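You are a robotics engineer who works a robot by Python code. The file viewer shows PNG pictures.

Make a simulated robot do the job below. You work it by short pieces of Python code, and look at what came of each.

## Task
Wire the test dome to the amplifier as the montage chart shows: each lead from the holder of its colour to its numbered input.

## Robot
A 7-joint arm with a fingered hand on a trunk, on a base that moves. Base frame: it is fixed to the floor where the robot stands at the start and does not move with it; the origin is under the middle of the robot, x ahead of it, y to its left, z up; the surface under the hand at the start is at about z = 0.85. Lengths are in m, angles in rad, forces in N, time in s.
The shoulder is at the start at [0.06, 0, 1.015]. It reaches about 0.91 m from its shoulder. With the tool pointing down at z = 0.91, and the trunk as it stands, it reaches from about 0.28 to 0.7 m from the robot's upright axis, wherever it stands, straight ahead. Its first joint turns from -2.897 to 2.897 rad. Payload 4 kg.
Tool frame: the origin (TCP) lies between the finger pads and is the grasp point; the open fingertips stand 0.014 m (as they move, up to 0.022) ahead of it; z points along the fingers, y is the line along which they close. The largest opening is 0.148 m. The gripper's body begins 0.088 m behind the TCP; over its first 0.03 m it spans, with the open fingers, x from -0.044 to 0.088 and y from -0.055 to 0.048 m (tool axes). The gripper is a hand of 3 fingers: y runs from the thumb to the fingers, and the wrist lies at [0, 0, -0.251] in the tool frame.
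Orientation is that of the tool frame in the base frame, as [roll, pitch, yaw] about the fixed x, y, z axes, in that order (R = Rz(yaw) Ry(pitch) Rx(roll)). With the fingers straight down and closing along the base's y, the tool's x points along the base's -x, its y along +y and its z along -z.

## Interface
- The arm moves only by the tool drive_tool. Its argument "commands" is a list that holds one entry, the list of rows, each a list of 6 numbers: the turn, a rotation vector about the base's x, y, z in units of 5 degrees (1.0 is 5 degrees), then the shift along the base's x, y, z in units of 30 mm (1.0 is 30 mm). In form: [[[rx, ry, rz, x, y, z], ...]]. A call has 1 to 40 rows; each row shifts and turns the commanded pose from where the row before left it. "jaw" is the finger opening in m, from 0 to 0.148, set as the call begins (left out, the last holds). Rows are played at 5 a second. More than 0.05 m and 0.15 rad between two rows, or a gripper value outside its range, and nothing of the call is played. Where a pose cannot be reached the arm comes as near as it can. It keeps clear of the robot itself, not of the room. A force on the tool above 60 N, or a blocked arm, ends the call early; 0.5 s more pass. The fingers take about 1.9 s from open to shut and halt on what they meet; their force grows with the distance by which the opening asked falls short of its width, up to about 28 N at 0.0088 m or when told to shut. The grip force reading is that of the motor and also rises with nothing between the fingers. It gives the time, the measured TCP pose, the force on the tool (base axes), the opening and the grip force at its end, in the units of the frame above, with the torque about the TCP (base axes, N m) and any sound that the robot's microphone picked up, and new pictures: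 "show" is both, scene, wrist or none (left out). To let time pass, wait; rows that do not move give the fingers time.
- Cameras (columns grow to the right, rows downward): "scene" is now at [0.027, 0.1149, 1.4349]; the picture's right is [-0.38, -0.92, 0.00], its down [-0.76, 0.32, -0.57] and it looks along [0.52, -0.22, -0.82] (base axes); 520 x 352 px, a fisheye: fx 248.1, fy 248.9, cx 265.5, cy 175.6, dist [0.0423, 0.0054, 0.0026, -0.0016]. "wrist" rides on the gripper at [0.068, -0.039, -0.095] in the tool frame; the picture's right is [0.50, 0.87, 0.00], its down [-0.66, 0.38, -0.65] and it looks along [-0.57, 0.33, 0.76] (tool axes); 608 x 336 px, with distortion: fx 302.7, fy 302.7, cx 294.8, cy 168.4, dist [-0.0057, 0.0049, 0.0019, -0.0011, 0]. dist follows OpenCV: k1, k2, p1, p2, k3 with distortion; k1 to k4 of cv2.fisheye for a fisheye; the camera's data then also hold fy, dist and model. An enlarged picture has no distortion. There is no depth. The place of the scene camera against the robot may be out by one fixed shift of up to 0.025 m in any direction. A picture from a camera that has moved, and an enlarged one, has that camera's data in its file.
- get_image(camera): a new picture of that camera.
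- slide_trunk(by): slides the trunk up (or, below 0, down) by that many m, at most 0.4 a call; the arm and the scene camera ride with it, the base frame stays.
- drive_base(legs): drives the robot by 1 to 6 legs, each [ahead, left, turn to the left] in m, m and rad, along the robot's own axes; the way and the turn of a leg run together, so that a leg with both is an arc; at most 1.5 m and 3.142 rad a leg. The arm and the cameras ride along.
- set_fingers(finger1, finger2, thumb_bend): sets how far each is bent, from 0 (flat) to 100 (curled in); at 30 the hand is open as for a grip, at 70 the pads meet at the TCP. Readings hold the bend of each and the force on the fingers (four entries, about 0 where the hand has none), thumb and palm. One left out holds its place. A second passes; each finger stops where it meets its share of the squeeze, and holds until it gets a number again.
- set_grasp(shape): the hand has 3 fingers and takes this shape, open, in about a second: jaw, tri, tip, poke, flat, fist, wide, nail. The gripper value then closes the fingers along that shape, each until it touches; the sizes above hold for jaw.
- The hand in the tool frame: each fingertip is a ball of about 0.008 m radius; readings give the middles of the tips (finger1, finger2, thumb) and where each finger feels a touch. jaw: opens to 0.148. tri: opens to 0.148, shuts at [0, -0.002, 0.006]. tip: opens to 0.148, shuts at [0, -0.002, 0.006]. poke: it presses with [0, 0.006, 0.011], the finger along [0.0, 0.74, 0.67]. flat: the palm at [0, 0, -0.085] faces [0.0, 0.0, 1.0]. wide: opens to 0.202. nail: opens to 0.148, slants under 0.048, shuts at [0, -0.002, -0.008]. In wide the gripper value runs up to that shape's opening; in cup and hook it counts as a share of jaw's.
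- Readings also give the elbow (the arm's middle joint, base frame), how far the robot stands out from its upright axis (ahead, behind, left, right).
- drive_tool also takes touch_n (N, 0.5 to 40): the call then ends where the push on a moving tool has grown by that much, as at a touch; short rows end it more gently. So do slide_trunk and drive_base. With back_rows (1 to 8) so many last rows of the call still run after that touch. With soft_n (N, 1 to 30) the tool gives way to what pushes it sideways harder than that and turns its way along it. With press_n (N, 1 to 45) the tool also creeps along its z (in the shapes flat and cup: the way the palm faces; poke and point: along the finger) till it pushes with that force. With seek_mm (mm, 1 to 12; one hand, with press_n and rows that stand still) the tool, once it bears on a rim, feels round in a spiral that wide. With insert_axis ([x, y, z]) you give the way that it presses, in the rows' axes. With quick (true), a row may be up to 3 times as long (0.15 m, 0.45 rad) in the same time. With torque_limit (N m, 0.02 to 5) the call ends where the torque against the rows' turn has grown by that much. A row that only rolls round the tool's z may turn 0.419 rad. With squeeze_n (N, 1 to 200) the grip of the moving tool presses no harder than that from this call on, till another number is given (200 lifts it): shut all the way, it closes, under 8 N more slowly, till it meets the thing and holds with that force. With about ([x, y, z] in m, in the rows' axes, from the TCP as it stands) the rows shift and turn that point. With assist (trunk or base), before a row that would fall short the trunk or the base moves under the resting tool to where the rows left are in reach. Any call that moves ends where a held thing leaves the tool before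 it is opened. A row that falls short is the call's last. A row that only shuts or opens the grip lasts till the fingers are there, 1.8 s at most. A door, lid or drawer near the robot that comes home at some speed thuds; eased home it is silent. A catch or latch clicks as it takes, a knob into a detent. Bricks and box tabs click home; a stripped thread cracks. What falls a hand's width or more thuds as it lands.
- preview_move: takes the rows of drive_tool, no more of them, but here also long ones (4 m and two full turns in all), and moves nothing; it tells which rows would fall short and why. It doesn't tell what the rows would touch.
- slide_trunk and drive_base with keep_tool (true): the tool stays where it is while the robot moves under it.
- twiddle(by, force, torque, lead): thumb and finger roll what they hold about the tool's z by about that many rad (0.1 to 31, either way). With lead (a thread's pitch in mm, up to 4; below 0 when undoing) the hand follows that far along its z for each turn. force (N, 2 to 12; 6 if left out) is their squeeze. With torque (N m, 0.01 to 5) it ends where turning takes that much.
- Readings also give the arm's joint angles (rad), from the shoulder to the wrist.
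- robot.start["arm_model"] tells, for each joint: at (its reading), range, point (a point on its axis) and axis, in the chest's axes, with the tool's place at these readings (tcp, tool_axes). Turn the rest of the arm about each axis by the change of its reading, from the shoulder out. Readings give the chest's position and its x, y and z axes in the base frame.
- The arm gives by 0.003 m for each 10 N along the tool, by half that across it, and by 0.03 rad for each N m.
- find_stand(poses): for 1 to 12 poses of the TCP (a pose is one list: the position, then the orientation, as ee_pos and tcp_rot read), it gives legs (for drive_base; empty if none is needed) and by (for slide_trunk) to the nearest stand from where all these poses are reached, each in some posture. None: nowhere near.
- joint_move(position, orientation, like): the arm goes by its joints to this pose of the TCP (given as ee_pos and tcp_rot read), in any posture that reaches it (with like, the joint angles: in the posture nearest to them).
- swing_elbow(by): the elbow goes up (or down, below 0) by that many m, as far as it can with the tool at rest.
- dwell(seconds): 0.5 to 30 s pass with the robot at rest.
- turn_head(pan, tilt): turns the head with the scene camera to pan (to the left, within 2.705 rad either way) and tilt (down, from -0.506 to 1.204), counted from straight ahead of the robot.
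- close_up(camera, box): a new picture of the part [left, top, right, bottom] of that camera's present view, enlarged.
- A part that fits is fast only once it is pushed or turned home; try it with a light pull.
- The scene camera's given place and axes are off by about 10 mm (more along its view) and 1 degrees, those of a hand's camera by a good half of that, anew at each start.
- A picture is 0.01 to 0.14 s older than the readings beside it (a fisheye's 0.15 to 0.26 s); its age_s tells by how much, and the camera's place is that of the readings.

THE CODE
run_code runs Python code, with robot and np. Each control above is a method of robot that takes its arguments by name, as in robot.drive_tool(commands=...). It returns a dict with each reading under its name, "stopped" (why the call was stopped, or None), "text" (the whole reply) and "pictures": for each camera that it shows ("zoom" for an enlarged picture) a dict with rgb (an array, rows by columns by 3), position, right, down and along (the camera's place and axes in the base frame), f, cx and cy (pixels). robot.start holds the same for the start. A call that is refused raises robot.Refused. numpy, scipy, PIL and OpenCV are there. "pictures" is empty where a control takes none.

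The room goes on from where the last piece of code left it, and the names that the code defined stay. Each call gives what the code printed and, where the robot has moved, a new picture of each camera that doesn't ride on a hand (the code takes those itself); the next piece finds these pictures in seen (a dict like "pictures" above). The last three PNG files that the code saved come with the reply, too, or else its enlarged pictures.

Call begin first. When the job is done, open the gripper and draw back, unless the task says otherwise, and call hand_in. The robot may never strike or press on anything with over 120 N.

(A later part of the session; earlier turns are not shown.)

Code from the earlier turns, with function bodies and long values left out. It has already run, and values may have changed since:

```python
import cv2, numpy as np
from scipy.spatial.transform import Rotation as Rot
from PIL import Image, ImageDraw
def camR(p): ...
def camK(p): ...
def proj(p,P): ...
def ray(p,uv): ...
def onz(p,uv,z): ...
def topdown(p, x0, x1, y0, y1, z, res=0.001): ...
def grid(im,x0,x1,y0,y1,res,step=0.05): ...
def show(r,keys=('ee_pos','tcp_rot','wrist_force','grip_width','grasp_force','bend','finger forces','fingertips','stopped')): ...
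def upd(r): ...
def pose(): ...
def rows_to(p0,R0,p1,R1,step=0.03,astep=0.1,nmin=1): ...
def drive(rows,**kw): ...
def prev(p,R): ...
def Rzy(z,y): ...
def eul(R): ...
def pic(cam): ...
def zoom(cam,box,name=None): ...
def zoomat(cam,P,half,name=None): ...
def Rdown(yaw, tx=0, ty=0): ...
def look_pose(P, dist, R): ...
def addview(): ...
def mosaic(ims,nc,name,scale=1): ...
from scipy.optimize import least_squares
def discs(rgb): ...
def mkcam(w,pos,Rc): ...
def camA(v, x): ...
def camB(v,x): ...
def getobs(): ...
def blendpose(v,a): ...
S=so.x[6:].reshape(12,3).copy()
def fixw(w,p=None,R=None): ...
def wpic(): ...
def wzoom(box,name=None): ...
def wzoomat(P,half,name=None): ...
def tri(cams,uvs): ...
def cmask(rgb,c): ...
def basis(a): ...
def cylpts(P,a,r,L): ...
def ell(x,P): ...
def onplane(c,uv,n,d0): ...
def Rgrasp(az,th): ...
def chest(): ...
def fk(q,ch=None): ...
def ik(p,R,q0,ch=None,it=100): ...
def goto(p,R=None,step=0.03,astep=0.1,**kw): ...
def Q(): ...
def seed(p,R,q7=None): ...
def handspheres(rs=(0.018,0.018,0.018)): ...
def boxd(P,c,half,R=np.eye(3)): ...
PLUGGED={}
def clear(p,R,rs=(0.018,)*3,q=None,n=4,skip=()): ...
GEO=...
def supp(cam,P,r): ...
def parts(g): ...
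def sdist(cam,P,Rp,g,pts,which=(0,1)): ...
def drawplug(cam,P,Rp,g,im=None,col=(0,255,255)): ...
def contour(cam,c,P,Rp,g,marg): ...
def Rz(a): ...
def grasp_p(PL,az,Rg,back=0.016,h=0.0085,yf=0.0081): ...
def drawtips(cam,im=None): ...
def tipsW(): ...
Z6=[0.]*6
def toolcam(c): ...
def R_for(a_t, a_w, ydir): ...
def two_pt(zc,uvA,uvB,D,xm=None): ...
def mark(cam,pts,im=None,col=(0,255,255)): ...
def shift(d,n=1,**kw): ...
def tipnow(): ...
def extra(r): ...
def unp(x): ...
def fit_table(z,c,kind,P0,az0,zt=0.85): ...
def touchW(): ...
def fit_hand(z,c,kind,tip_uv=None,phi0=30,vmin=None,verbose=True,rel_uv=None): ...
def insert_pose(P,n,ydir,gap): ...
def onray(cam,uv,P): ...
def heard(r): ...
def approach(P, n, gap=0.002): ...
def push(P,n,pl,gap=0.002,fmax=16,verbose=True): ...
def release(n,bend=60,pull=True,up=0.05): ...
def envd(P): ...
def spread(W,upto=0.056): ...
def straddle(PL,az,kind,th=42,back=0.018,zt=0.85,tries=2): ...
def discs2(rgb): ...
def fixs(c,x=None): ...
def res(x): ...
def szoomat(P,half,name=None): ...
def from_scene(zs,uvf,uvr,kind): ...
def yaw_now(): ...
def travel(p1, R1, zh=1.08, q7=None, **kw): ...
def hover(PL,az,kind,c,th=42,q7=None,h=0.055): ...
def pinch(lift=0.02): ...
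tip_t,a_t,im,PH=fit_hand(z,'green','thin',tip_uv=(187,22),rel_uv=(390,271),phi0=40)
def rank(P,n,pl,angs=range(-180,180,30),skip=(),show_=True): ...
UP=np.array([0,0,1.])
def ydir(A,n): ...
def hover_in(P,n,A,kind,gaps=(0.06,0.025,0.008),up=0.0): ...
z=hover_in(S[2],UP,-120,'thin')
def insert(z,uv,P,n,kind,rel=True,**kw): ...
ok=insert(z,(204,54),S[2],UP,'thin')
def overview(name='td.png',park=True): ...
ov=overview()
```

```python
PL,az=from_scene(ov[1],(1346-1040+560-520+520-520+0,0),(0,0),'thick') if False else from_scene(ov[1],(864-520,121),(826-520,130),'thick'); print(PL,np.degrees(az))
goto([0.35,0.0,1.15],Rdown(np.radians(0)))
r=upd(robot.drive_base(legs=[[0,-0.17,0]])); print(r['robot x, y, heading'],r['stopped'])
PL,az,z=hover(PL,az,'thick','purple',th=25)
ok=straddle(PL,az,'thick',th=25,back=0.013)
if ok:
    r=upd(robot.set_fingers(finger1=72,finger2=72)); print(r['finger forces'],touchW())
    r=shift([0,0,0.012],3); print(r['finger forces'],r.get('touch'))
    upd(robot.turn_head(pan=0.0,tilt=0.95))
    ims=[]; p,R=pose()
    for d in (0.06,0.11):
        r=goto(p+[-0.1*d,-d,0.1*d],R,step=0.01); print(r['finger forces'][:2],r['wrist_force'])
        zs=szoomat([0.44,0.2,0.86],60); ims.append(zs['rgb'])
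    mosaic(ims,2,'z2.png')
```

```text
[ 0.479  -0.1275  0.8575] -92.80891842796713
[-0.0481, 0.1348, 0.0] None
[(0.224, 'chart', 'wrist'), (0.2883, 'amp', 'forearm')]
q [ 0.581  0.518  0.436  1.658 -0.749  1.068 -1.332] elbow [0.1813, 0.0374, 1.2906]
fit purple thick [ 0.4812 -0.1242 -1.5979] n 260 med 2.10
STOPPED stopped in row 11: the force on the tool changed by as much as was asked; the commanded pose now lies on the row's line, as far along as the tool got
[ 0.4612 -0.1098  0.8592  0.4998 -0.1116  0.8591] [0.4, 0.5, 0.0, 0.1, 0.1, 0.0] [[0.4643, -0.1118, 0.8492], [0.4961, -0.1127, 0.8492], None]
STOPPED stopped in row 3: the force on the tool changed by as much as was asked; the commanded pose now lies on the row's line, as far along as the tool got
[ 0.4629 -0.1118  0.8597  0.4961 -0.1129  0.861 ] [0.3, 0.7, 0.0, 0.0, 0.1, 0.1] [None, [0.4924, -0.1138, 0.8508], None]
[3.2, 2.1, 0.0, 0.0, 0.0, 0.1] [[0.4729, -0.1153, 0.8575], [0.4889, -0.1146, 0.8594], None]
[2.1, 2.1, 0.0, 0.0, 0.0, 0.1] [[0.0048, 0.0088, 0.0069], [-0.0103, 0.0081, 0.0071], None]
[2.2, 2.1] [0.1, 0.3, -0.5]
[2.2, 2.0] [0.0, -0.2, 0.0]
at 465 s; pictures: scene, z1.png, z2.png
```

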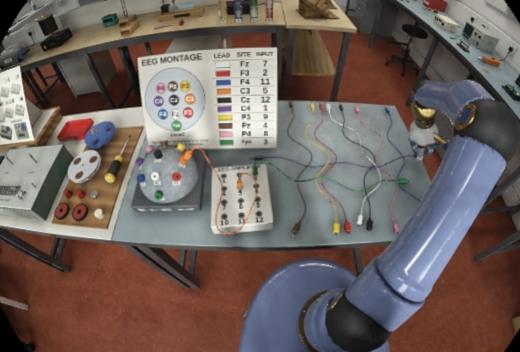

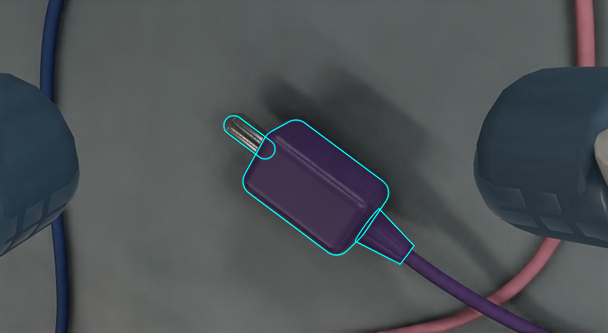

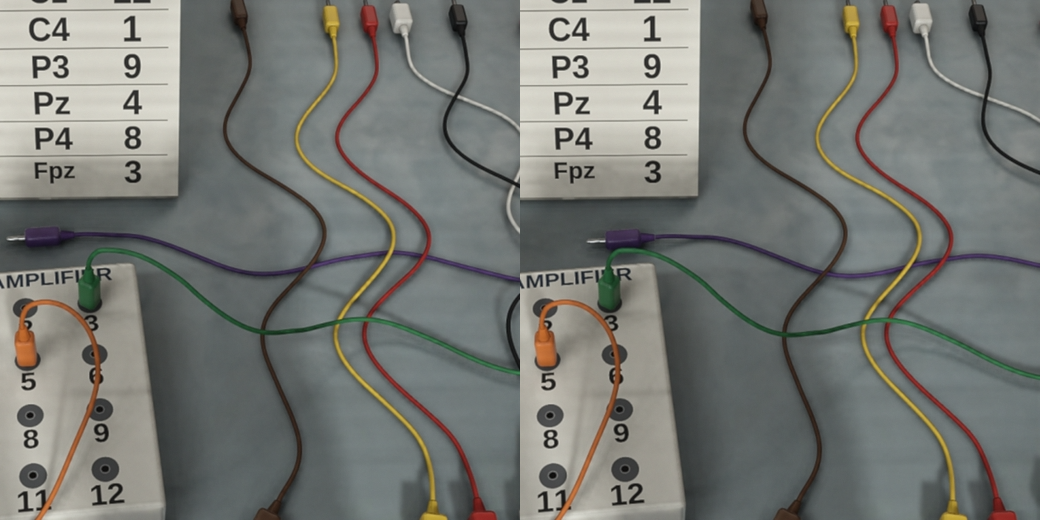

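```python
r=goto(p+[-0.025,-0.16,0.02],R,step=0.01); print(r['finger forces'][:2],r['wrist_force'])
za=szoomat([0.44,0.22,0.86],45); zb=szoomat([0.46,-0.04,0.86],45); mosaic([za['rgb'],zb['rgb']],2,'z1.png')
```

```text
[2.3, 2.2] [0.8, 0.3, -0.1]
at 467 s; pictures: scene, z1.png
```

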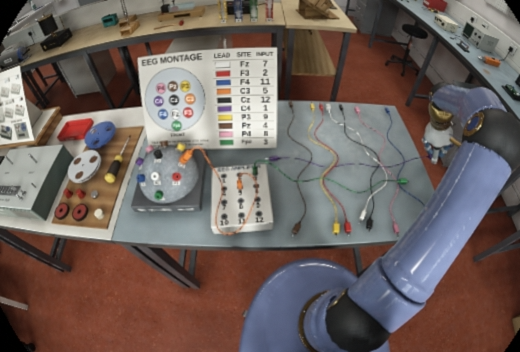

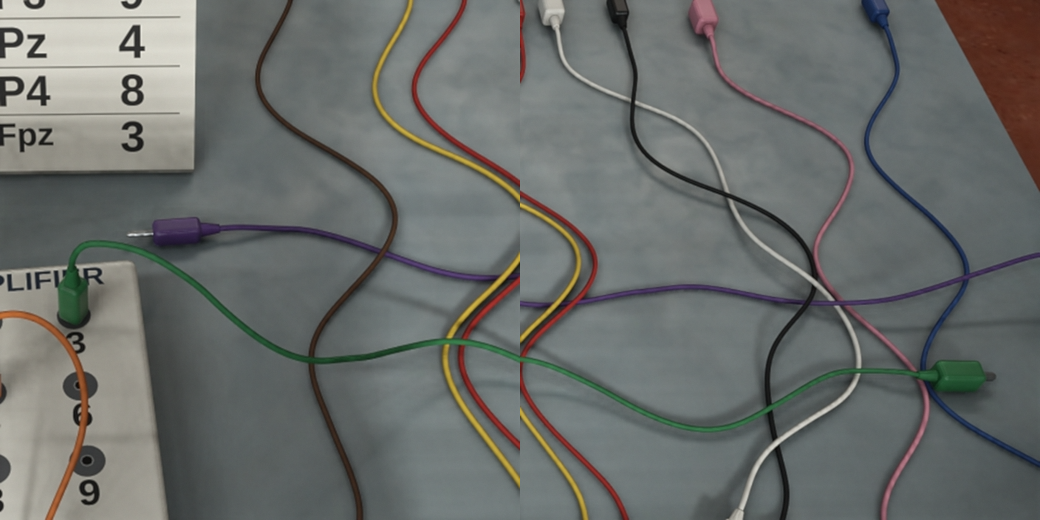

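```python
Pp,azp=from_scene(za,(154,233),(218,229),'thin'); print(Pp,np.degrees(azp))
def putdown(P,az,th=25,back=0.013):
    Rg=Rgrasp(az,np.radians(th)); pg=grasp_p(np.array([P[0],P[1],0.8575]),az,Rg,back=back,h=0.0105)
    goto(pg+[0,0,0.04],Rg,step=0.015); goto(pg+[0,0,0.012],Rg,step=0.012)
    r=shift([0,0,-0.014],7,touch_n=2.5); print(tipsW()[:2].ravel())
    drive([Z6],jaw=0.032); shift([0,0,0.04],4)
shift([0,0,0.03],3)
putdown([0.53,-0.165],np.radians(-70))
zb=wzoom([150,0,450,220])
PL,az,z=hover(Pp,azp,'thin','purple')
Image.fromarray(zb['rgb']).save('z2.png')
```

```text
[0.4709 0.2703 0.8559] 94.10960117924685
STOPPED stopped in row 7: the force on the tool changed by as much as was asked; the commanded pose now lies on the row's line, as far along as the tool got
[ 0.5169 -0.1579  0.8608  0.5414 -0.1471  0.8603]
[(0.0072, 'chart', 'f1dip'), (0.0338, 'amp', 'f2tip')]
q [0.353 0.592 0.3   1.651 0.616 1.14  1.082] elbow [0.2178, 0.0701, 1.2754]
fit purple thin [0.4635 0.2632 1.8682] n 130 med 3.41
at 490 s; pictures: scene, z1.png, z2.png
```

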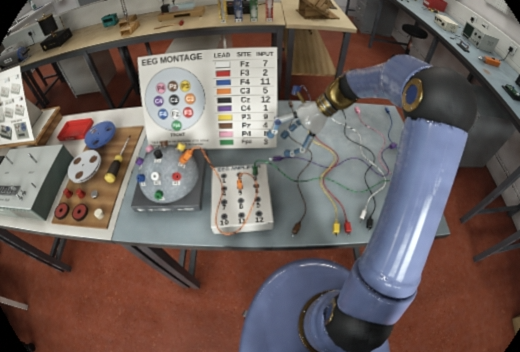

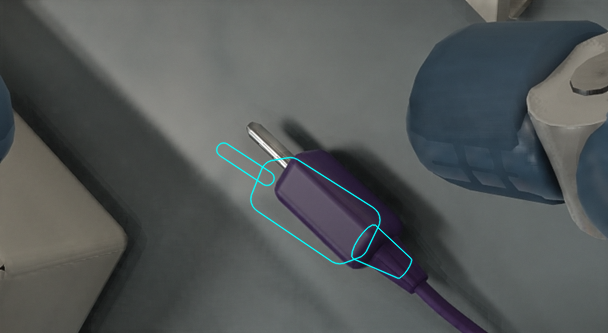

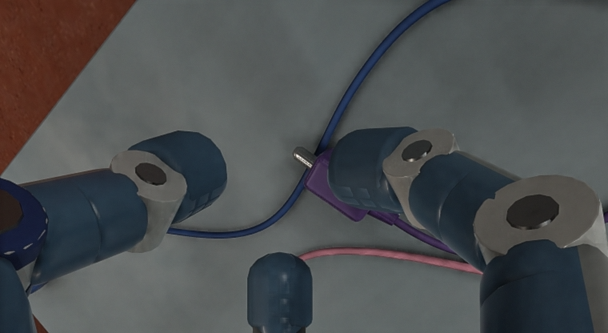

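```python
def cmask(rgb,c):
    f=cv2.GaussianBlur(rgb,(0,0),0.9)
    h=cv2.cvtColor(f,cv2.COLOR_RGB2HSV_FULL).astype(float); Hh=h[...,0]*360/256; Sa=h[...,1]/255; V=h[...,2]/255
    def hu(c0,w): return np.abs((Hh-c0+180)%360-180)<w
    m={'red':hu(358,13)&(Sa>0.45),'orange':hu(23,12)&(Sa>0.5)&(V>0.25),'yellow':hu(50,12)&(Sa>0.42),'green':hu(130,35)&(Sa>0.3),
       'blue':hu(224,11)&(Sa>0.47),'purple':hu(285,30)&(Sa>0.2),'pink':hu(345,20)&(Sa>0.2)&(Sa<0.65)&(V>0.18),'brown':hu(22,15)&(Sa>0.27)&(V<0.62),
       'white':(Sa<0.2)&(V>0.5)&hu(45,50),'black':(V<0.17)&(Sa<0.4)}[c]
    return m.astype(np.uint8)
def fit_table(z,c,kind,P0,az0,zt=0.85):
    g=GEO[kind]; un=lambda x:(np.array([x[0],x[1],zt+g['T']/2]),Rz(x[2]),g)
    a=np.array([np.cos(az0),np.sin(az0),0]); C0=np.array(P0)-0.013*a; px=z['f']/((C0-z['position'])@z['along'])
    m=cv2.morphologyEx(cmask(z['rgb'],c),cv2.MORPH_CLOSE,np.ones((7,7),np.uint8)); k=int(0.009*px)
    m=cv2.morphologyEx(m,cv2.MORPH_OPEN,cv2.getStructuringElement(cv2.MORPH_ELLIPSE,(k,k)))
    n,lab,st,cen=cv2.connectedComponentsWithStats(m)
    if n>1:
        j=np.linalg.norm(cen[1:]-proj(z,C0)[0],axis=1).argmin(); C1=onz(z,cen[1+j],zt+g['T']/2)[0]
        if np.linalg.norm((C1-C0)[:2])<0.03: C0=C1
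    best=None
    for da in (0,-0.3,0.3):
        x=np.r_[C0[:2]+0.013*np.array([np.cos(az0+da),np.sin(az0+da)]),az0+da]
        for marg,fs in ((0.004,10),(0.002,4),(0.001,1.5)):
            pts=contour(z,c,*un(x),marg)
            so=least_squares(lambda x:sdist(z,*un(x),pts),x,loss='cauchy',f_scale=fs,x_scale=[0.001,0.001,0.03]); x=so.x
        sc=np.sum(np.abs(so.fun)<2.5)
        if best is None or sc>best[0]: best=(sc,x,len(pts),np.median(np.abs(so.fun)))
    x=best[1]; print('fit',c,kind,x,'inl',best[0],'n',best[2],'med %.2f'%best[3])
    return un(x)[0],x[2]
PL,az=fit_table(z,'purple','thin',Pp,azp)
mosaic([drawplug(z,PL,Rz(az),GEO['thin']),np.dstack([cmask(z['rgb'],'purple')*255]*3)],2,'z1.png')
Rg=Rgrasp(az,np.radians(42)); print(clear(grasp_p(PL,az,Rg,back=0.018,h=0.009),Rg,rs=(0.02,)*3,skip=('table',)))
```

```text
fit purple thin [0.4701 0.2599 1.6833] inl 183 n 186 med 0.58
[(0.0121, 'chart', 'f1dip'), (0.0371, 'amp', 'thdip'), (0.0742, 'p_green', 'thdip'), (0.1318, 'p_orange', 'thdip')]
at 490 s; pictures: z1.png
```

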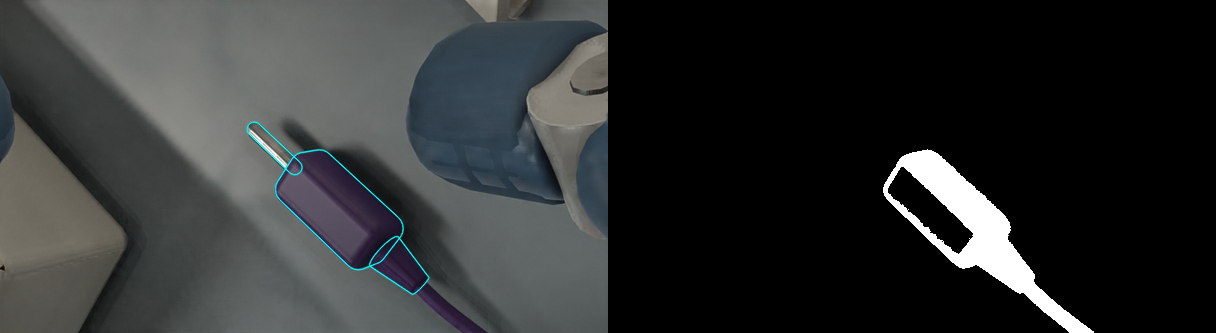

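```python
_cm=cmask
def cmask(rgb,c):
    m=_cm(rgb,c); cs,_=cv2.findContours(m,cv2.RETR_EXTERNAL,cv2.CHAIN_APPROX_NONE)
    from scipy.ndimage import binary_fill_holes,label
    f=binary_fill_holes(m); holes,n=label(f&(m==0))
    for i in range(1,n+1):
        if (holes==i).sum()<9000: m[holes==i]=1
    return m
ok=straddle(PL,az,'thin',back=0.018,tries=1)
if ok and pinch():
    p,R=pose(); goto(p+[-0.01,0,0.05],step=0.015)
    r=goto([0.44,0.29,0.99],Rdown(np.radians(-90)),step=0.015,astep=0.08); r=upd(robot.dwell(seconds=2)); print(r['finger forces'],r['mean force'])
    z=wzoom([225,90,365,190]); Image.fromarray(z['rgb']).save('z1.png')
```

```text
[0.4903 0.2428 0.8589 0.455  0.239  0.8583] [0.7, 0.0, 0.0, 0.0, 0.0, 0.0] [[0.4856, 0.2457, 0.849], None, None]
STOPPED stopped in row 3: the force on the tool changed by as much as was asked; the commanded pose now lies on the row's line, as far along as the tool got
[0.489  0.2417 0.8588 0.4579 0.2391 0.8585] [0.5, 0.4, 0.1, 0.0, 0.0, 0.0] [[0.4853, 0.2453, 0.8503], [0.4616, 0.2423, 0.8501], None]
pinch [3.0, 2.6] [[0.481, 0.2441, 0.858], [0.4673, 0.2432, 0.8596], None]
lift [2.5, 2.5] [[0.0059, 0.0074, 0.0077], [-0.006, 0.0055, 0.008], None]
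closed [12.4, 12.1, 0.0, 0.0, 4.1, 0.1] [[0.0112, 0.0039, 0.0061], [-0.0109, 0.0032, 0.0064], [-0.0003, -0.005, 0.0034]] [[0.007, 0.0044, 0.0064], [-0.0053, 0.0038, 0.0057], [-0.0006, 0.0002, 0.0083]]
[13.2, 13.0, 0.0, 0.1, 2.9, 0.0] [-0.03, 0.04, -0.24]
at 509 s; pictures: scene, z2.png, z1.png
```

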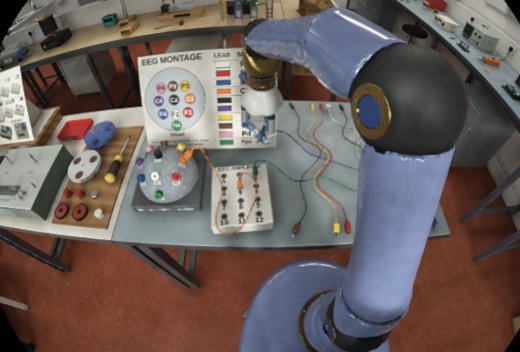

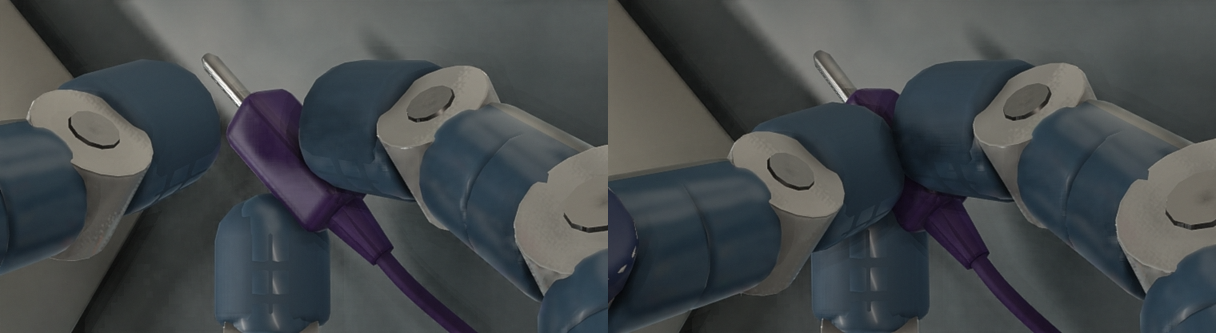

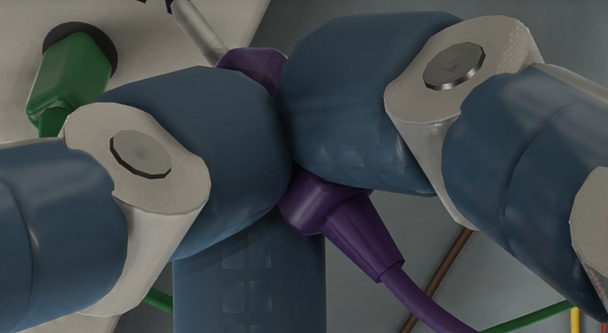

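```python
tip_t,a_t,im,PH=fit_hand(z,'purple','thin',tip_uv=(183,7),rel_uv=(389,270),phi0=40)
Image.fromarray(im).save('z1.png')
rank(S[0],UP,0.014,angs=range(-180,180,30))
```

```text
in hand: back 0.0199 side -0.0003 off 0.0063 phi 44.0 yaw 2.8 roll 1.9 n 105 med 0.61 extra [-1.9  1.8  0.5 -0.8  2.   0.3  0.7] tip [ 0.0013 -0.0154  0.035 ] a [ 0.0483 -0.6938  0.7185]
-180 ik 0.000 q [-0.4  0.9  0.   1.   0.4  1.9 -2.7] [(0.0013, 'amp', 'thdip'), (0.0028, 'chart', 'wrist'), (0.0201, 'e_orange', 'f2pip')]
-150 ik 0.038 q [-0.5  1.1  0.1  0.7  0.   2.  -3. ] [(0.0005, 'amp', 'thdip'), (0.0109, 'e_orange', 'f2p'), (0.0169, 'chart', 'forearm')]
-120 ik 0.018 q [-0.7  1.1 -0.   0.8 -0.2  2.   2.8] [(-0.0049, 'e_orange', 'palm'), (0.0002, 'amp', 'thdip'), (0.0026, 'h_yellow', 'palm')]
-90 ik 0.000 q [-0.9  0.9 -0.   1.1 -0.4  1.8  2.5] [(-0.0095, 'h_yellow', 'cam'), (-0.0094, 'h_orange', 'palm'), (-0.0076, 'dome', 'thpip')]
-60 ik 0.000 q [-1.   0.7 -0.   1.5 -0.6  1.4  2.3] [(-0.03, 'dome', 'cam'), (-0.0089, 'h_black', 'cam'), (-0.0035, 'h_red', 'palm')]
-30 ik 0.000 q [-1.   0.4 -0.   1.9 -0.9  1.1  2.2] [(-0.0033, 'h_red', 'cam'), (-0.0019, 'dome', 'cam'), (-0.0014, 'h_white', 'cam')]
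0 ik 0.000 q [-1.   0.2 -0.   2.3 -1.3  0.7  2.1] [(0.0002, 'amp', 'thdip'), (0.0196, 'p_orange', 'f2dip'), (0.0273, 'e_orange', 'f1pip')]
30 ik 0.000 q [-0.7  0.1 -0.   2.5  0.9 -0.3 -0.8] [(0.0002, 'amp', 'thdip'), (0.0062, 'p_orange', 'thm'), (0.0409, 'p_green', 'f2pip')]
60 ik 0.000 q [-0.4  0.1 -0.   2.4 -1.3 -0.4  0.8] [(-0.0117, 'p_orange', 'thm'), (0.0002, 'amp', 'thdip'), (0.0305, 'p_green', 'thpip')]
90 ik 0.000 q [-0.2  0.3  0.   2.2  1.2  0.8 -2.2] [(-0.007, 'p_green', 'thpip'), (0.0002, 'amp', 'thdip'), (0.0162, 'p_orange', 'thdip')]
120 ik 0.000 q [-0.2  0.5  0.   1.8  0.8  1.2 -2.3] [(0.0002, 'amp', 'thdip'), (0.0098, 'p_green', 'thpip'), (0.0152, 'p_orange', 'f1dip')]
150 ik 0.000 q [-0.3  0.7  0.   1.4  0.6  1.6 -2.5] [(0.0002, 'amp', 'thdip'), (0.0195, 'p_orange', 'f1dip'), (0.0329, 'chart', 'wrist')]
at 509 s; pictures: z1.png
```

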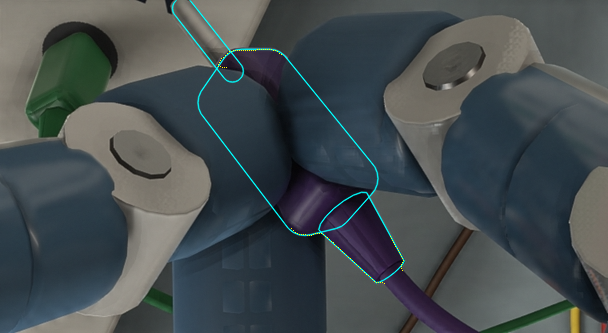

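```python
goto([0.42,0.35,1.0],Rdown(np.radians(-30)),step=0.015,astep=0.1)
z=hover_in(S[0],UP,5,'thin')
szoomat(S[0]+[0,0,0.03],40,'z2.png')
```

```text
q [-0.546  0.15   0.442  2.302 -1.342  0.707  1.99 ] F [0.04, 0.1, 0.08] [10.0, 9.3, 0.0, 0.0, 4.6, 0.0]
pred [[196.6395  25.7152]]
at 518 s; pictures: scene, z1.png, z2.png
```

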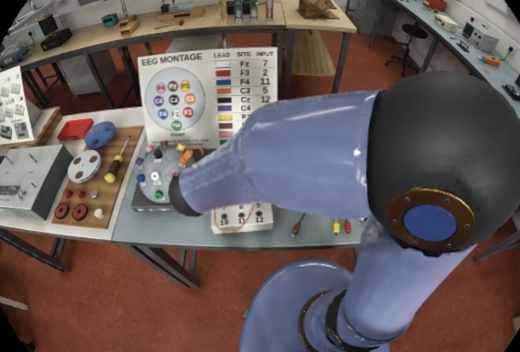

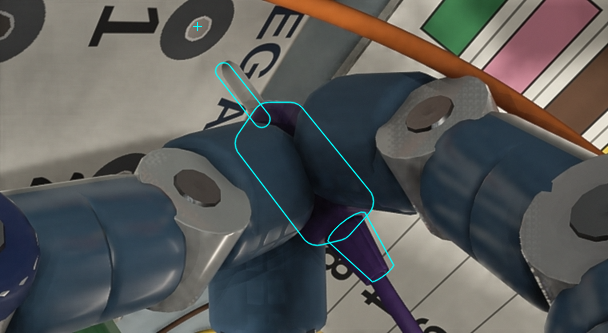

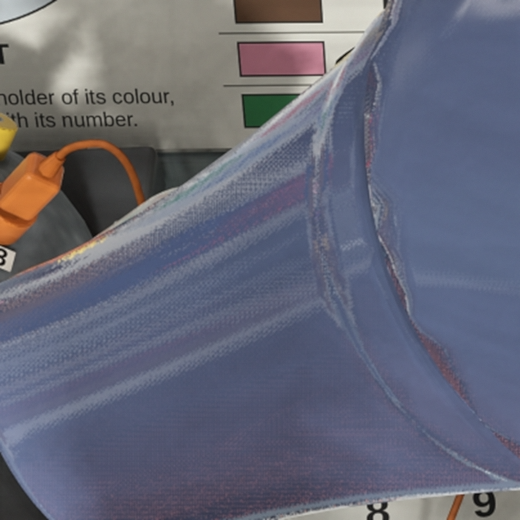

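```python
r=upd(robot.dwell(seconds=2)); print(r['finger forces'],r['fingertips'],r.get('touch'))
z=wzoom([220,82,370,190]); Image.fromarray(z['rgb']).save('z1.png')
```

```text
[10.0, 9.4, 0.1, 0.1, 4.6, 0.0] [[0.0112, 0.0039, 0.0061], [-0.0111, 0.0016, 0.0057], [-0.0008, -0.0043, 0.0031]] [[0.0061, 0.0025, 0.0061], [-0.0059, 0.0019, 0.0057], [0.0003, 0.0006, 0.0073]]
at 520 s; pictures: scene, z1.png
```

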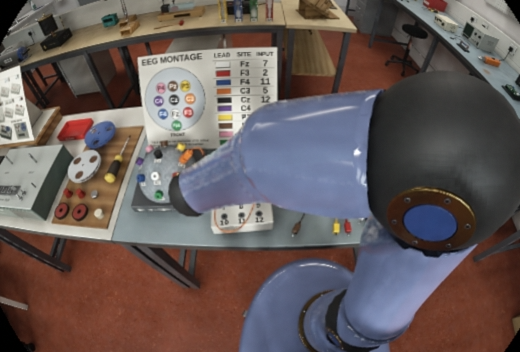

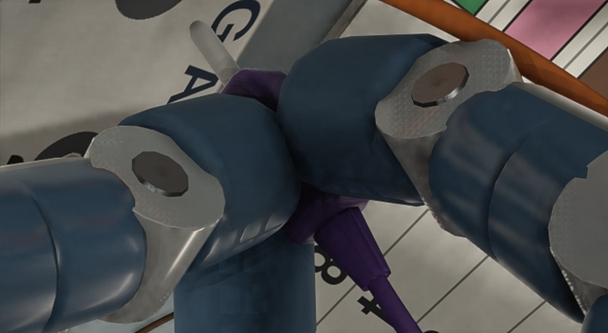

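```python
tip_t,a_t,im,PH=fit_hand(z,'purple','thin',tip_uv=(200,31),rel_uv=(375,279),phi0=42)
Image.fromarray(im).save('z2.png')
z=hover_in(S[0],UP,5,'thin',gaps=(0.006,))
```

```text
in hand: back 0.0202 side -0.0003 off 0.0074 phi 40.9 yaw 3.9 roll 5.9 n 102 med 0.69 extra [-1.6  2.5  1.6 -0.   1.2  0.3  0.2] tip [ 0.0013 -0.0141  0.0365] a [ 0.0678 -0.6536  0.7538]
q [-0.532  0.164  0.45   2.248 -1.206  0.719  1.857] F [-0.21, 0.08, -0.16] [9.9, 9.2, 0.0, 0.1, 4.5, 0.0]
pred [[210.3812  37.8599]]
at 521 s; pictures: scene, z2.png, z1.png
```

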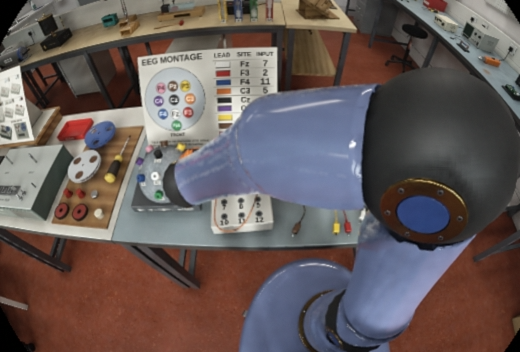

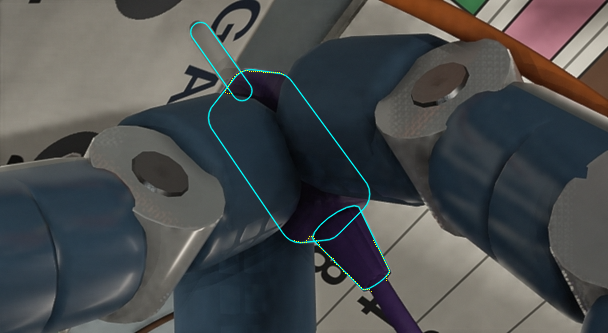

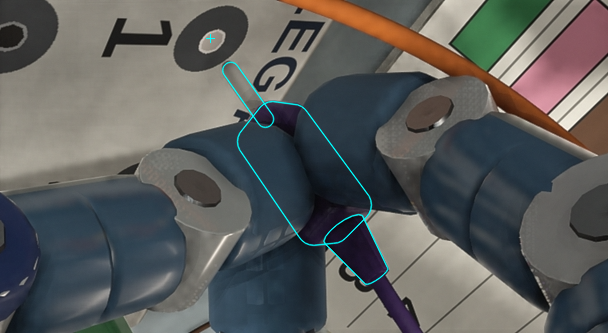

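```python
ok=insert(z,(211,40),S[0],UP,'thin')
if ok: PLUGGED['p_purple']=(S[0],UP,0.008)
```

```text
corr [ 0.0001 -0.0002  0.0003]
-0.5/0.7:-0.2,0.3 1.0/0.9:0.2,0.4 2.5/4.5:0.8,0.8 4.0/4.9:1.7,1.0 5.5/5.8:2.1,0.6 7.0/7.7:3.8,0.7 8.5/8.2:3.1,0.7 10.0/8.9:3.3,1.3 11.5/9.3:5.2,1.0 13.0/10.0:7.7,1.4 14.5/10.8:9.7,0.7 16.0/12.4:11.4,0.8 17.5/14.1:12.4,0.9 19.0/14.7:12.7,1.0 20.5/15.5:13.4,1.6 22.0/18.5:8.6,0.6 ['heard: snap']
F [ 0.01 -0.56  8.59] fingers [10.9, 10.5, 0.0, 0.0, 3.9, 0.0]
pull [8.3, 7.3, 5.3, 3.1, 1.6, -0.2, -0.8, -3.4]
after [0.5, -0.1, 0.2] [0.0, 0.1, 0.1, 0.0, 0.0, 0.0] []
at 544 s; pictures: scene, z1.png
```

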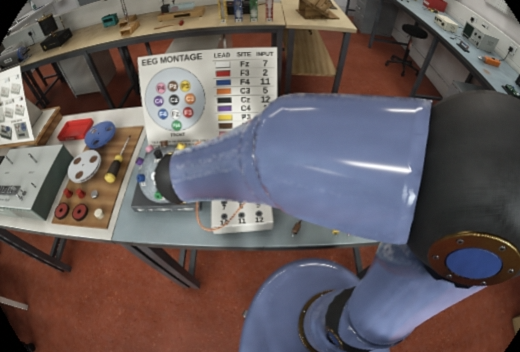

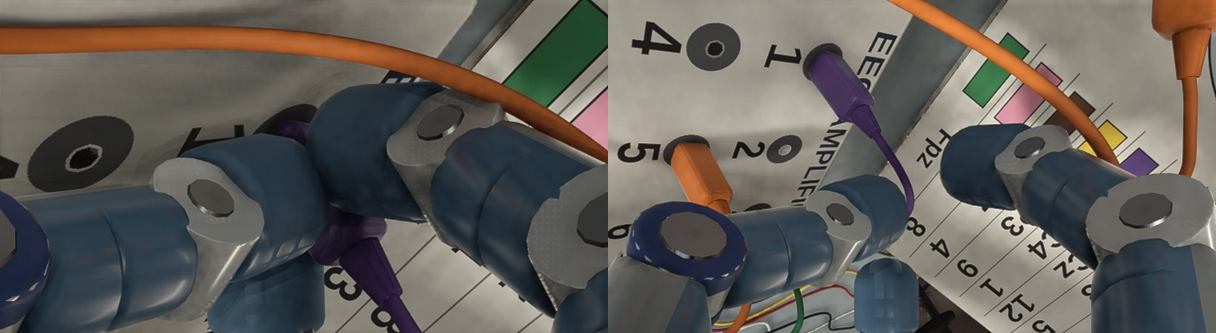

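```python
def overview(name='td.png',park=True):
    if park:
        p,R=pose()
        if p[2]<1.06: r=goto(p+[0,0,1.07-p[2]],touch_n=5,step=0.02)
        travel(np.array([0.22,-0.28,1.13]),Rdown(np.radians(-60)),zh=1.12)
    upd(robot.turn_head(pan=0.0,tilt=0.95))
    tiles=[szoomat(P,hf) for P,hf in (([0.33,0.37,0.88],62),([0.34,0.03,0.85],68),([0.58,0.03,0.85],62))]
    mosaic([t['rgb'] for t in tiles],3,name)
    return tiles
ov=overview()
```

```text
q [ 0.567  0.422 -0.829  1.159  0.307  1.682 -0.272] elbow [0.1294, 0.0257, 1.3082]
at 558 s; pictures: scene, td.png
```

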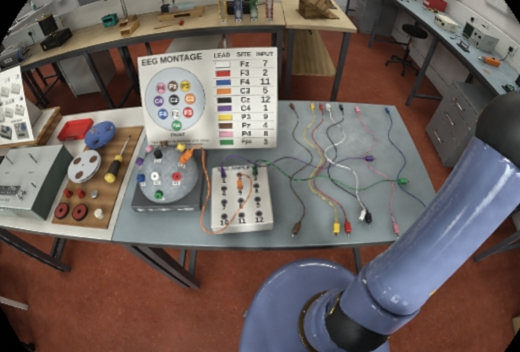

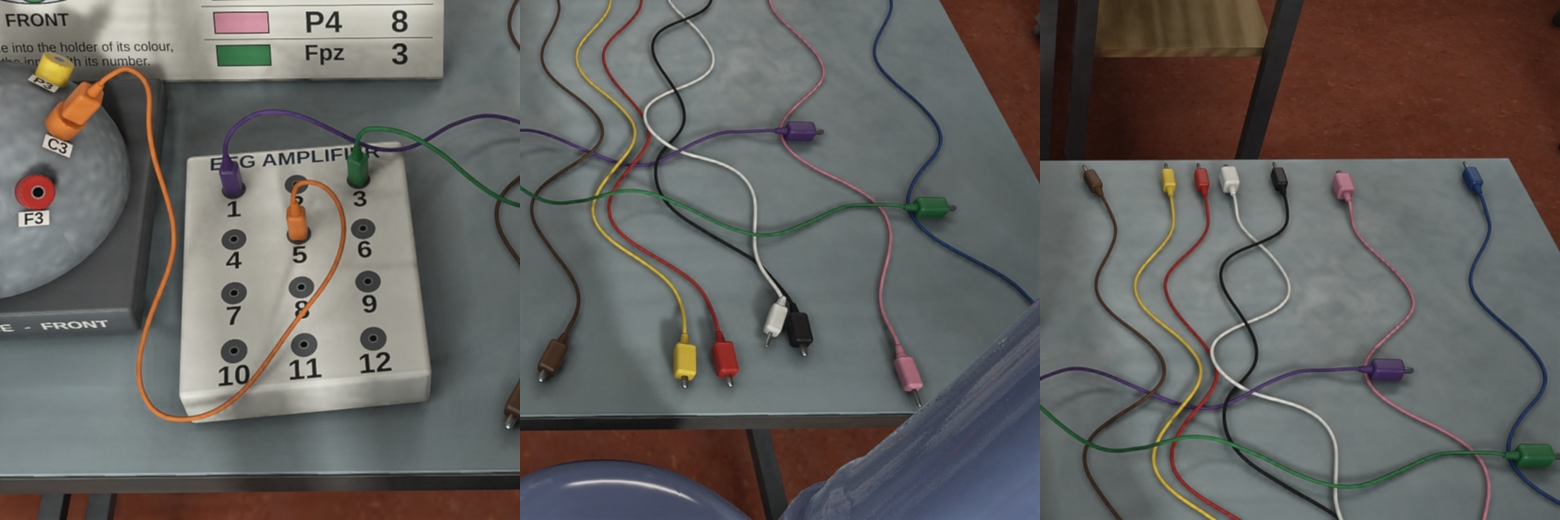

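```python
Pk=onz(ov[2],(1250-1040,385),0.853)[0]; print(Pk)
szoomat(Pk,22,'z1.png');
```

```text
[0.4594 0.0696 0.853 ]
at 558 s; pictures: z1.png
```

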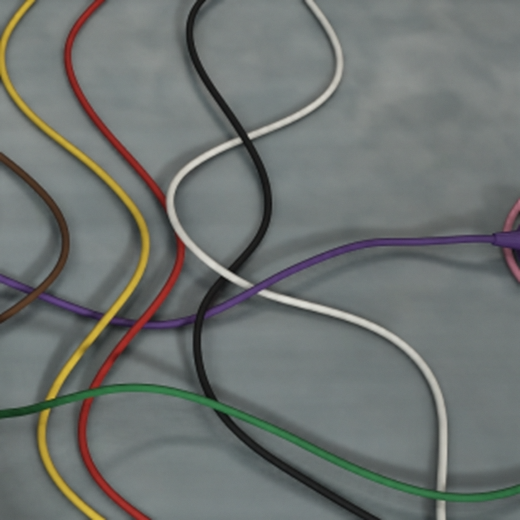

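```python
PL,az=from_scene(ov[2],(1089-1040,172),(1102-1040,194),'thin'); print(PL,np.degrees(az))
PL,az,z=hover(PL,az,'thin','brown',th=48,q7=2.5)
Rg=Rgrasp(az,np.radians(48)); print(clear(grasp_p(PL,az,Rg,back=0.018,h=0.009),Rg,rs=(0.02,)*3,q=Q(),skip=('table',)))
```

```text
[0.7347 0.1856 0.8559] 17.15334613988022
[(0.0495, 'chart', 'palm'), (0.1734, 'amp', 'forearm')]
goto err [-0.0264 -0.026   0.0029] 0.10564361370839179 ['out of reach, approached as far as the arm can: row 9 (row 9: joint 6 at its end (1 is at the shoulder); short by 0.007 m and 0.017 rad)']
q [-0.269  0.714 -0.459  1.541  1.471  0.487  1.651] elbow [0.2499, 0.1803, 1.2444]
fit brown thin [0.733  0.188  0.3161] inl 173 n 174 med 0.71
[(0.0484, 'chart', 'palm'), (0.1736, 'amp', 'wrist'), (0.195, 'p_green', 'wrist'), (0.2437, 'p_orange', 'forearm')]
at 568 s; pictures: scene, z1.png
```

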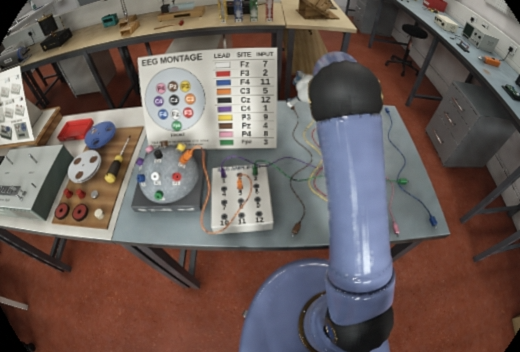

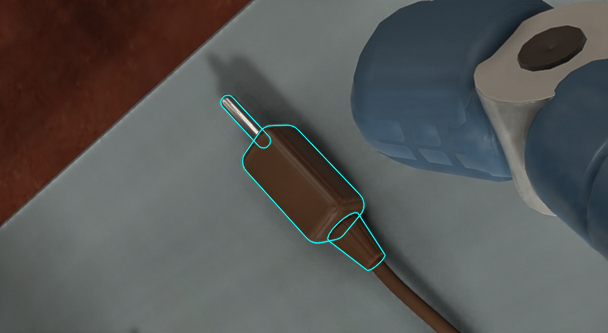

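```python
ZB=[215,75,375,195]
def look_hand():
    r=upd(robot.dwell(seconds=2)); print('hold',r['finger forces'],r['mean force'])
    z=wzoom(ZB); Image.fromarray(z['rgb']).save('z1.png'); return z
ok=straddle(PL,az,'thin',th=48,back=0.0175,tries=1)
if ok and pinch():
    p,R=pose(); goto(p+[-0.05,-0.02,0.07],step=0.015)
    goto([0.52,0.14,1.02],Rdown(np.radians(-165)),step=0.02,astep=0.08)
    goto([0.40,0.26,1.04],Rdown(np.radians(-80)),step=0.02,astep=0.1)
    goto([0.36,0.35,1.04],Rdown(np.radians(-20)),step=0.02,astep=0.1)
    z=look_hand()
```

```text
[0.7199 0.1638 0.86   0.7094 0.1977 0.8608] [0.1, 0.1, 0.0, 0.0, 0.0, 0.1] None
STOPPED stopped in row 3: the force on the tool changed by as much as was asked; the commanded pose now lies on the row's line, as far along as the tool got
[0.7213 0.169  0.8593 0.7117 0.1982 0.8597] [0.7, 0.8, 0.0, 0.1, 0.0, 0.0] [[0.7221, 0.1675, 0.8504], [0.7127, 0.1992, 0.8506], None]
pinch [1.1, 1.4] [[0.7196, 0.1781, 0.8593], [0.7172, 0.191, 0.857], None]
lift [1.0, 1.0] [[0.006, 0.0072, 0.0067], [-0.0057, 0.0073, 0.0071], None]
closed [10.8, 10.8, 0.1, 0.0, 3.6, 0.1] [[0.0112, 0.0045, 0.0062], [-0.0116, 0.005, 0.0058], [0.0013, -0.0036, 0.0037]] [[0.0068, 0.0048, 0.0065], [-0.006, 0.0049, 0.006], [0.0001, 0.0011, 0.0073]]
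hold [11.8, 11.9, 0.0, 0.1, 2.3, 0.0] [0.12, -0.25, -0.03]
at 594 s; pictures: scene, z2.png, z1.png
```

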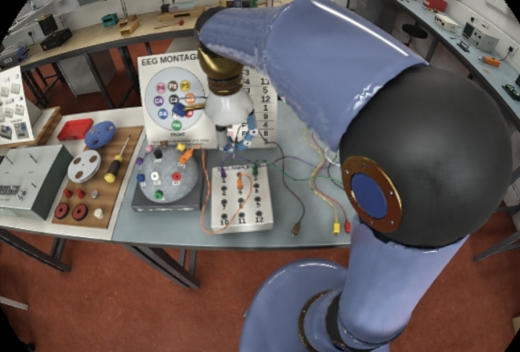

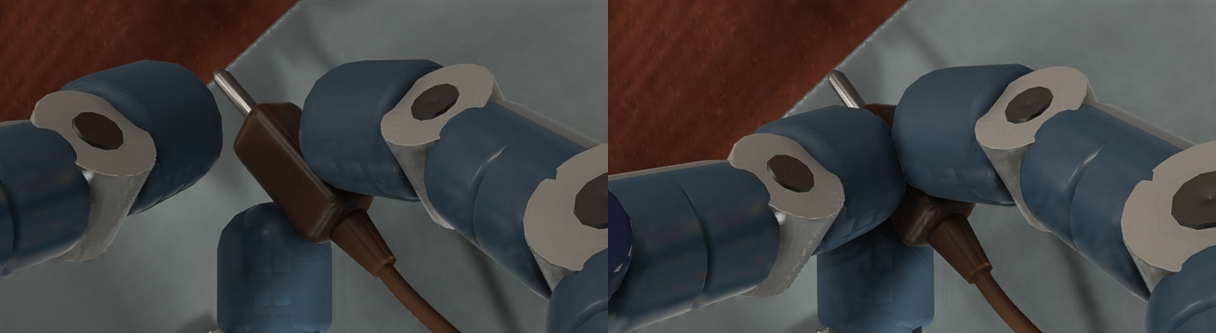

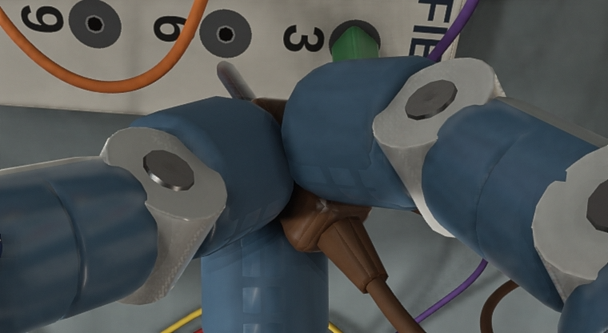

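```python
tip_t,a_t,im,PH=fit_hand(z,'brown','thin',tip_uv=(226,71),rel_uv=(373,278),phi0=35)
Image.fromarray(im).save('z2.png')
rank(S[3],UP,0.014,angs=range(-75,46,15))
```

```text
in hand: back 0.0198 side -0.0004 off 0.0045 phi 33.5 yaw -1.2 roll -0.4 n 90 med 0.69 extra [-2.2 -0.8 -0.1 -0.3  2.  -0.1  3.1] tip [-0.0013 -0.0097  0.0361] a [-0.0206 -0.552   0.8336]
-75 ik 0.000 q [-1.   0.6 -0.   1.6 -0.5  1.4  2.4] [(-0.0007, 'dome', 'cam'), (0.0038, 'h_orange', 'cam'), (0.0043, 'e_orange', 'cam')]
-60 ik 0.000 q [-1.   0.5 -0.   1.8 -0.6  1.2  2.3] [(0.0044, 'amp', 'thd'), (0.0044, 'dome', 'cam'), (0.0065, 'h_red', 'cam')]
-45 ik 0.000 q [-1.   0.4 -0.   1.9 -0.7  1.1  2.2] [(0.0044, 'amp', 'thd'), (0.0134, 'h_white', 'cam'), (0.0143, 'h_red', 'cam')]
-30 ik 0.000 q [-1.   0.3 -0.   2.1 -0.8  0.9  2.1] [(0.0044, 'amp', 'thd'), (0.015, 'p_orange', 'f2dip'), (0.0201, 'p_purple', 'f1d')]
-15 ik 0.000 q [-1.   0.2 -0.   2.2 -0.9  0.7  1.9] [(0.0044, 'amp', 'thd'), (0.0094, 'p_orange', 'f2dip'), (0.0248, 'p_purple', 'f1d')]
0 ik 0.000 q [-0.9  0.1 -0.   2.3 -1.   0.6  1.8] [(0.0044, 'amp', 'thd'), (0.0052, 'p_orange', 'f2dip'), (0.0284, 'p_purple', 'f1tip')]
15 ik 0.000 q [-0.9  0.   0.   2.4 -1.   0.3  1.5] [(0.0036, 'p_orange', 'f2dip'), (0.0044, 'amp', 'thd'), (0.027, 'p_purple', 'f2tip')]
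30 ik 0.000 q [-0.7 -0.   0.   2.5 -0.6  0.1  0.8] [(0.0044, 'amp', 'thd'), (0.0052, 'p_orange', 'f2dip'), (0.0227, 'p_purple', 'f2d')]
45 ik 0.000 q [-0.6  0.  -0.   2.4  0.8  0.2 -1. ] [(0.0044, 'amp', 'thd'), (0.0093, 'p_orange', 'f2dip'), (0.018, 'p_purple', 'f2d')]
at 594 s; pictures: z2.png
```

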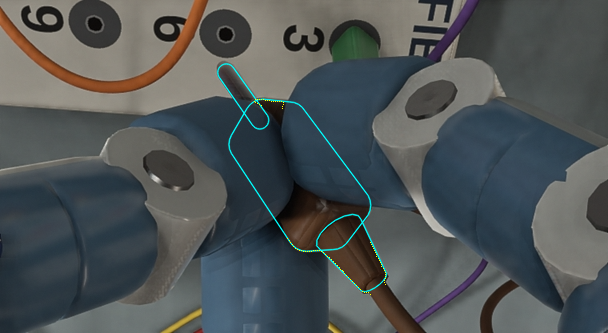

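```python
z=hover_in(S[3],UP,-30,'thin')
```

```text
q [-1.368  0.257 -0.387  2.04  -0.63   0.908  1.922] F [0.48, -0.14, -0.05] [11.8, 12.0, 0.0, 0.0, 2.0, 0.0]
pred [[224.6085  68.6292]]
at 600 s; pictures: scene, z1.png
```

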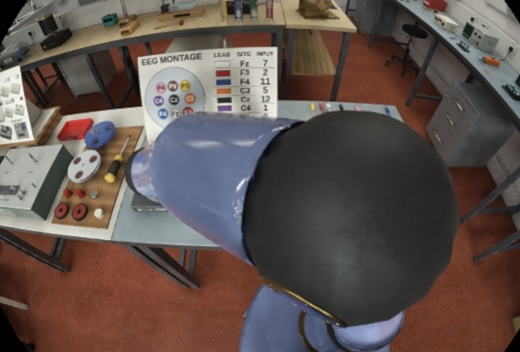

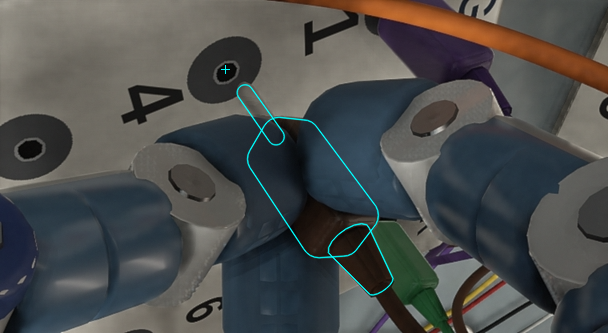

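```python
ok=insert(z,(226,72),S[3],UP,'thin')
if ok:
    PLUGGED['p_brown']=(S[3],UP,0.008); ov=overview()
```

```text
corr [ 0.0001 -0.0005  0.0005]
-0.5/-0.1:-0.0,0.2 1.0/1.7:-0.2,0.4 2.5/2.5:0.9,0.3 4.0/3.5:0.7,0.6 5.5/4.8:1.9,0.7 7.0/6.3:2.5,0.7 8.5/8.8:2.5,0.6 10.0/9.8:2.9,0.8 11.5/9.7:4.8,0.7 13.0/11.8:6.2,0.7 14.5/12.4:6.8,1.0 16.0/12.7:8.2,2.5 17.5/15.5:6.1,1.1 19.0/16.8:6.3,0.8 ['heard: snap']
F [-0.13 -0.84  6.32] fingers [12.4, 13.8, 0.0, 0.0, 1.0, 0.0]
pull [3.9, 1.4, 1.9, -1.1, -4.3]
after [-0.4, -0.1, 0.3] [0.0, 0.0, 0.0, 0.0, 0.0, 0.0] []
q [-1.292 -0.745 -1.569  1.155 -0.787  1.876  0.48 ] elbow [-0.0156, -0.0955, 1.2615]
at 634 s; pictures: scene, z1.png, td.png
```

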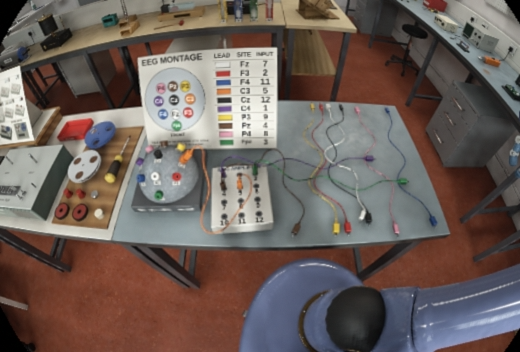

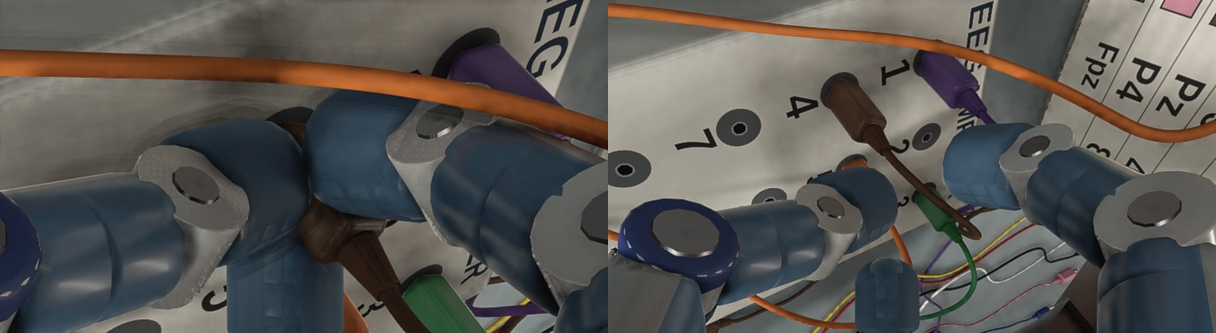

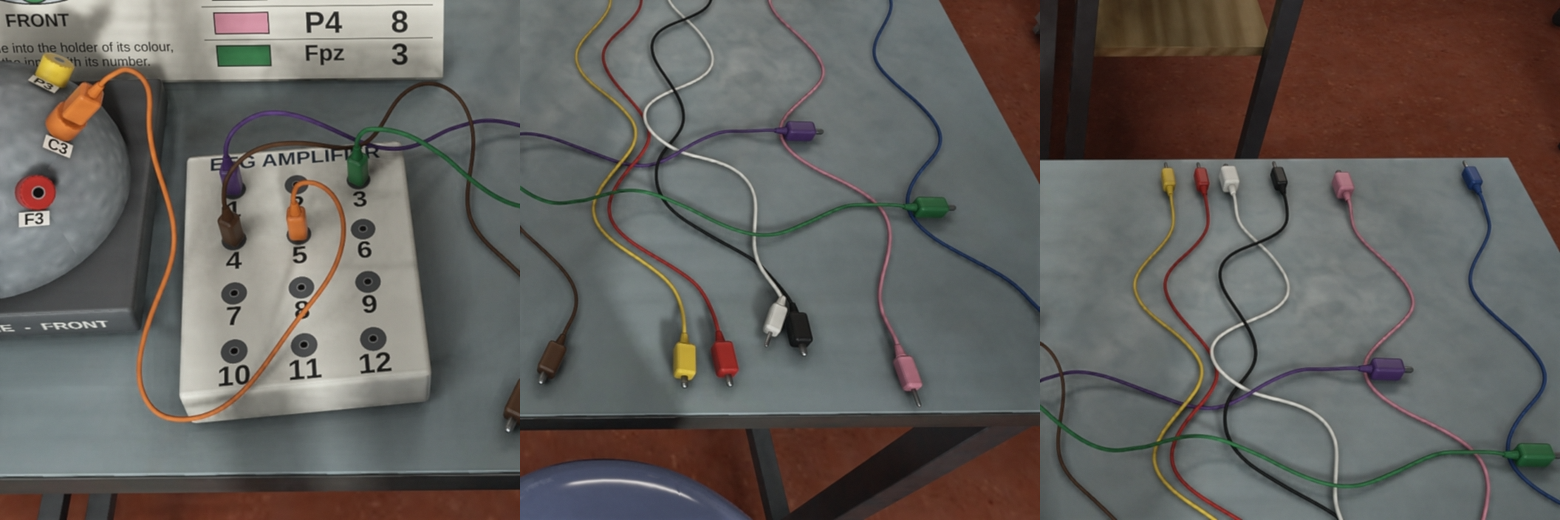

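```python
def unwind(q7=None):
    p,R=pose(); q=seed(p,R,Q()[6] if q7 is None else q7)[0]
    if np.abs(q-Q()).max()>0.6:
        r=upd(robot.joint_move(position=p.tolist(),orientation=eul(R),like=q.tolist())); print('unwound',Q(),r['stopped'])
goto([0.33,-0.12,1.15],Rdown(np.radians(0))); unwind(0)
PL,az=from_scene(ov[1],(948-520,208),(905-520,207),'thick'); print(PL,np.degrees(az))
PL,az,z=hover(PL,az,'thick','green',th=25)
ok=straddle(PL,az,'thick',th=25,back=0.012)
if ok:
    r=upd(robot.set_fingers(finger1=72,finger2=72)); print(r['finger forces'],touchW())
    r=shift([0,0,0.015],3); print(r['finger forces'],r.get('touch'))
    wzoom([150,0,450,220],'z2.png')
```

```text
unwound [ 0.627  0.161 -0.056  1.332  0.009  1.649 -0.679] None
[ 0.3823 -0.1544  0.8575] -92.12610992395574
[(0.2954, 'chart', 'wrist'), (0.3026, 'amp', 'forearm')]
q [ 0.539  0.274  0.175  1.993 -0.634  0.838 -1.487] elbow [0.1204, 0.0749, 1.3287]
fit green thick [ 0.3823 -0.1514 -1.61  ] inl 203 n 204 med 0.65
STOPPED stopped in row 11: the force on the tool changed by as much as was asked; the commanded pose now lies on the row's line, as far along as the tool got
[ 0.3642 -0.1367  0.8584  0.402  -0.1376  0.8586] [1.3, 0.9, 0.0, 0.0, 0.0, 0.1] [[0.3672, -0.1375, 0.8494], [0.3986, -0.1386, 0.8494], None]
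STOPPED stopped in row 3: the force on the tool changed by as much as was asked; the commanded pose now lies on the row's line, as far along as the tool got
[ 0.3655 -0.1378  0.8585  0.4003 -0.1393  0.8593] [1.6, 0.0, 0.1, 0.0, 0.0, 0.0] [[0.3695, -0.1375, 0.848], None, None]
[3.5, 3.3, 0.0, 0.0, 0.1, 0.0] [[0.3731, -0.1402, 0.8552], [0.3898, -0.1402, 0.8565], None]
[2.1, 2.1, 0.1, 0.1, 0.1, 0.0] [[0.0099, 0.0081, 0.0079], [-0.0046, 0.0078, 0.0069], None]
at 657 s; pictures: scene, z1.png, z2.png
```

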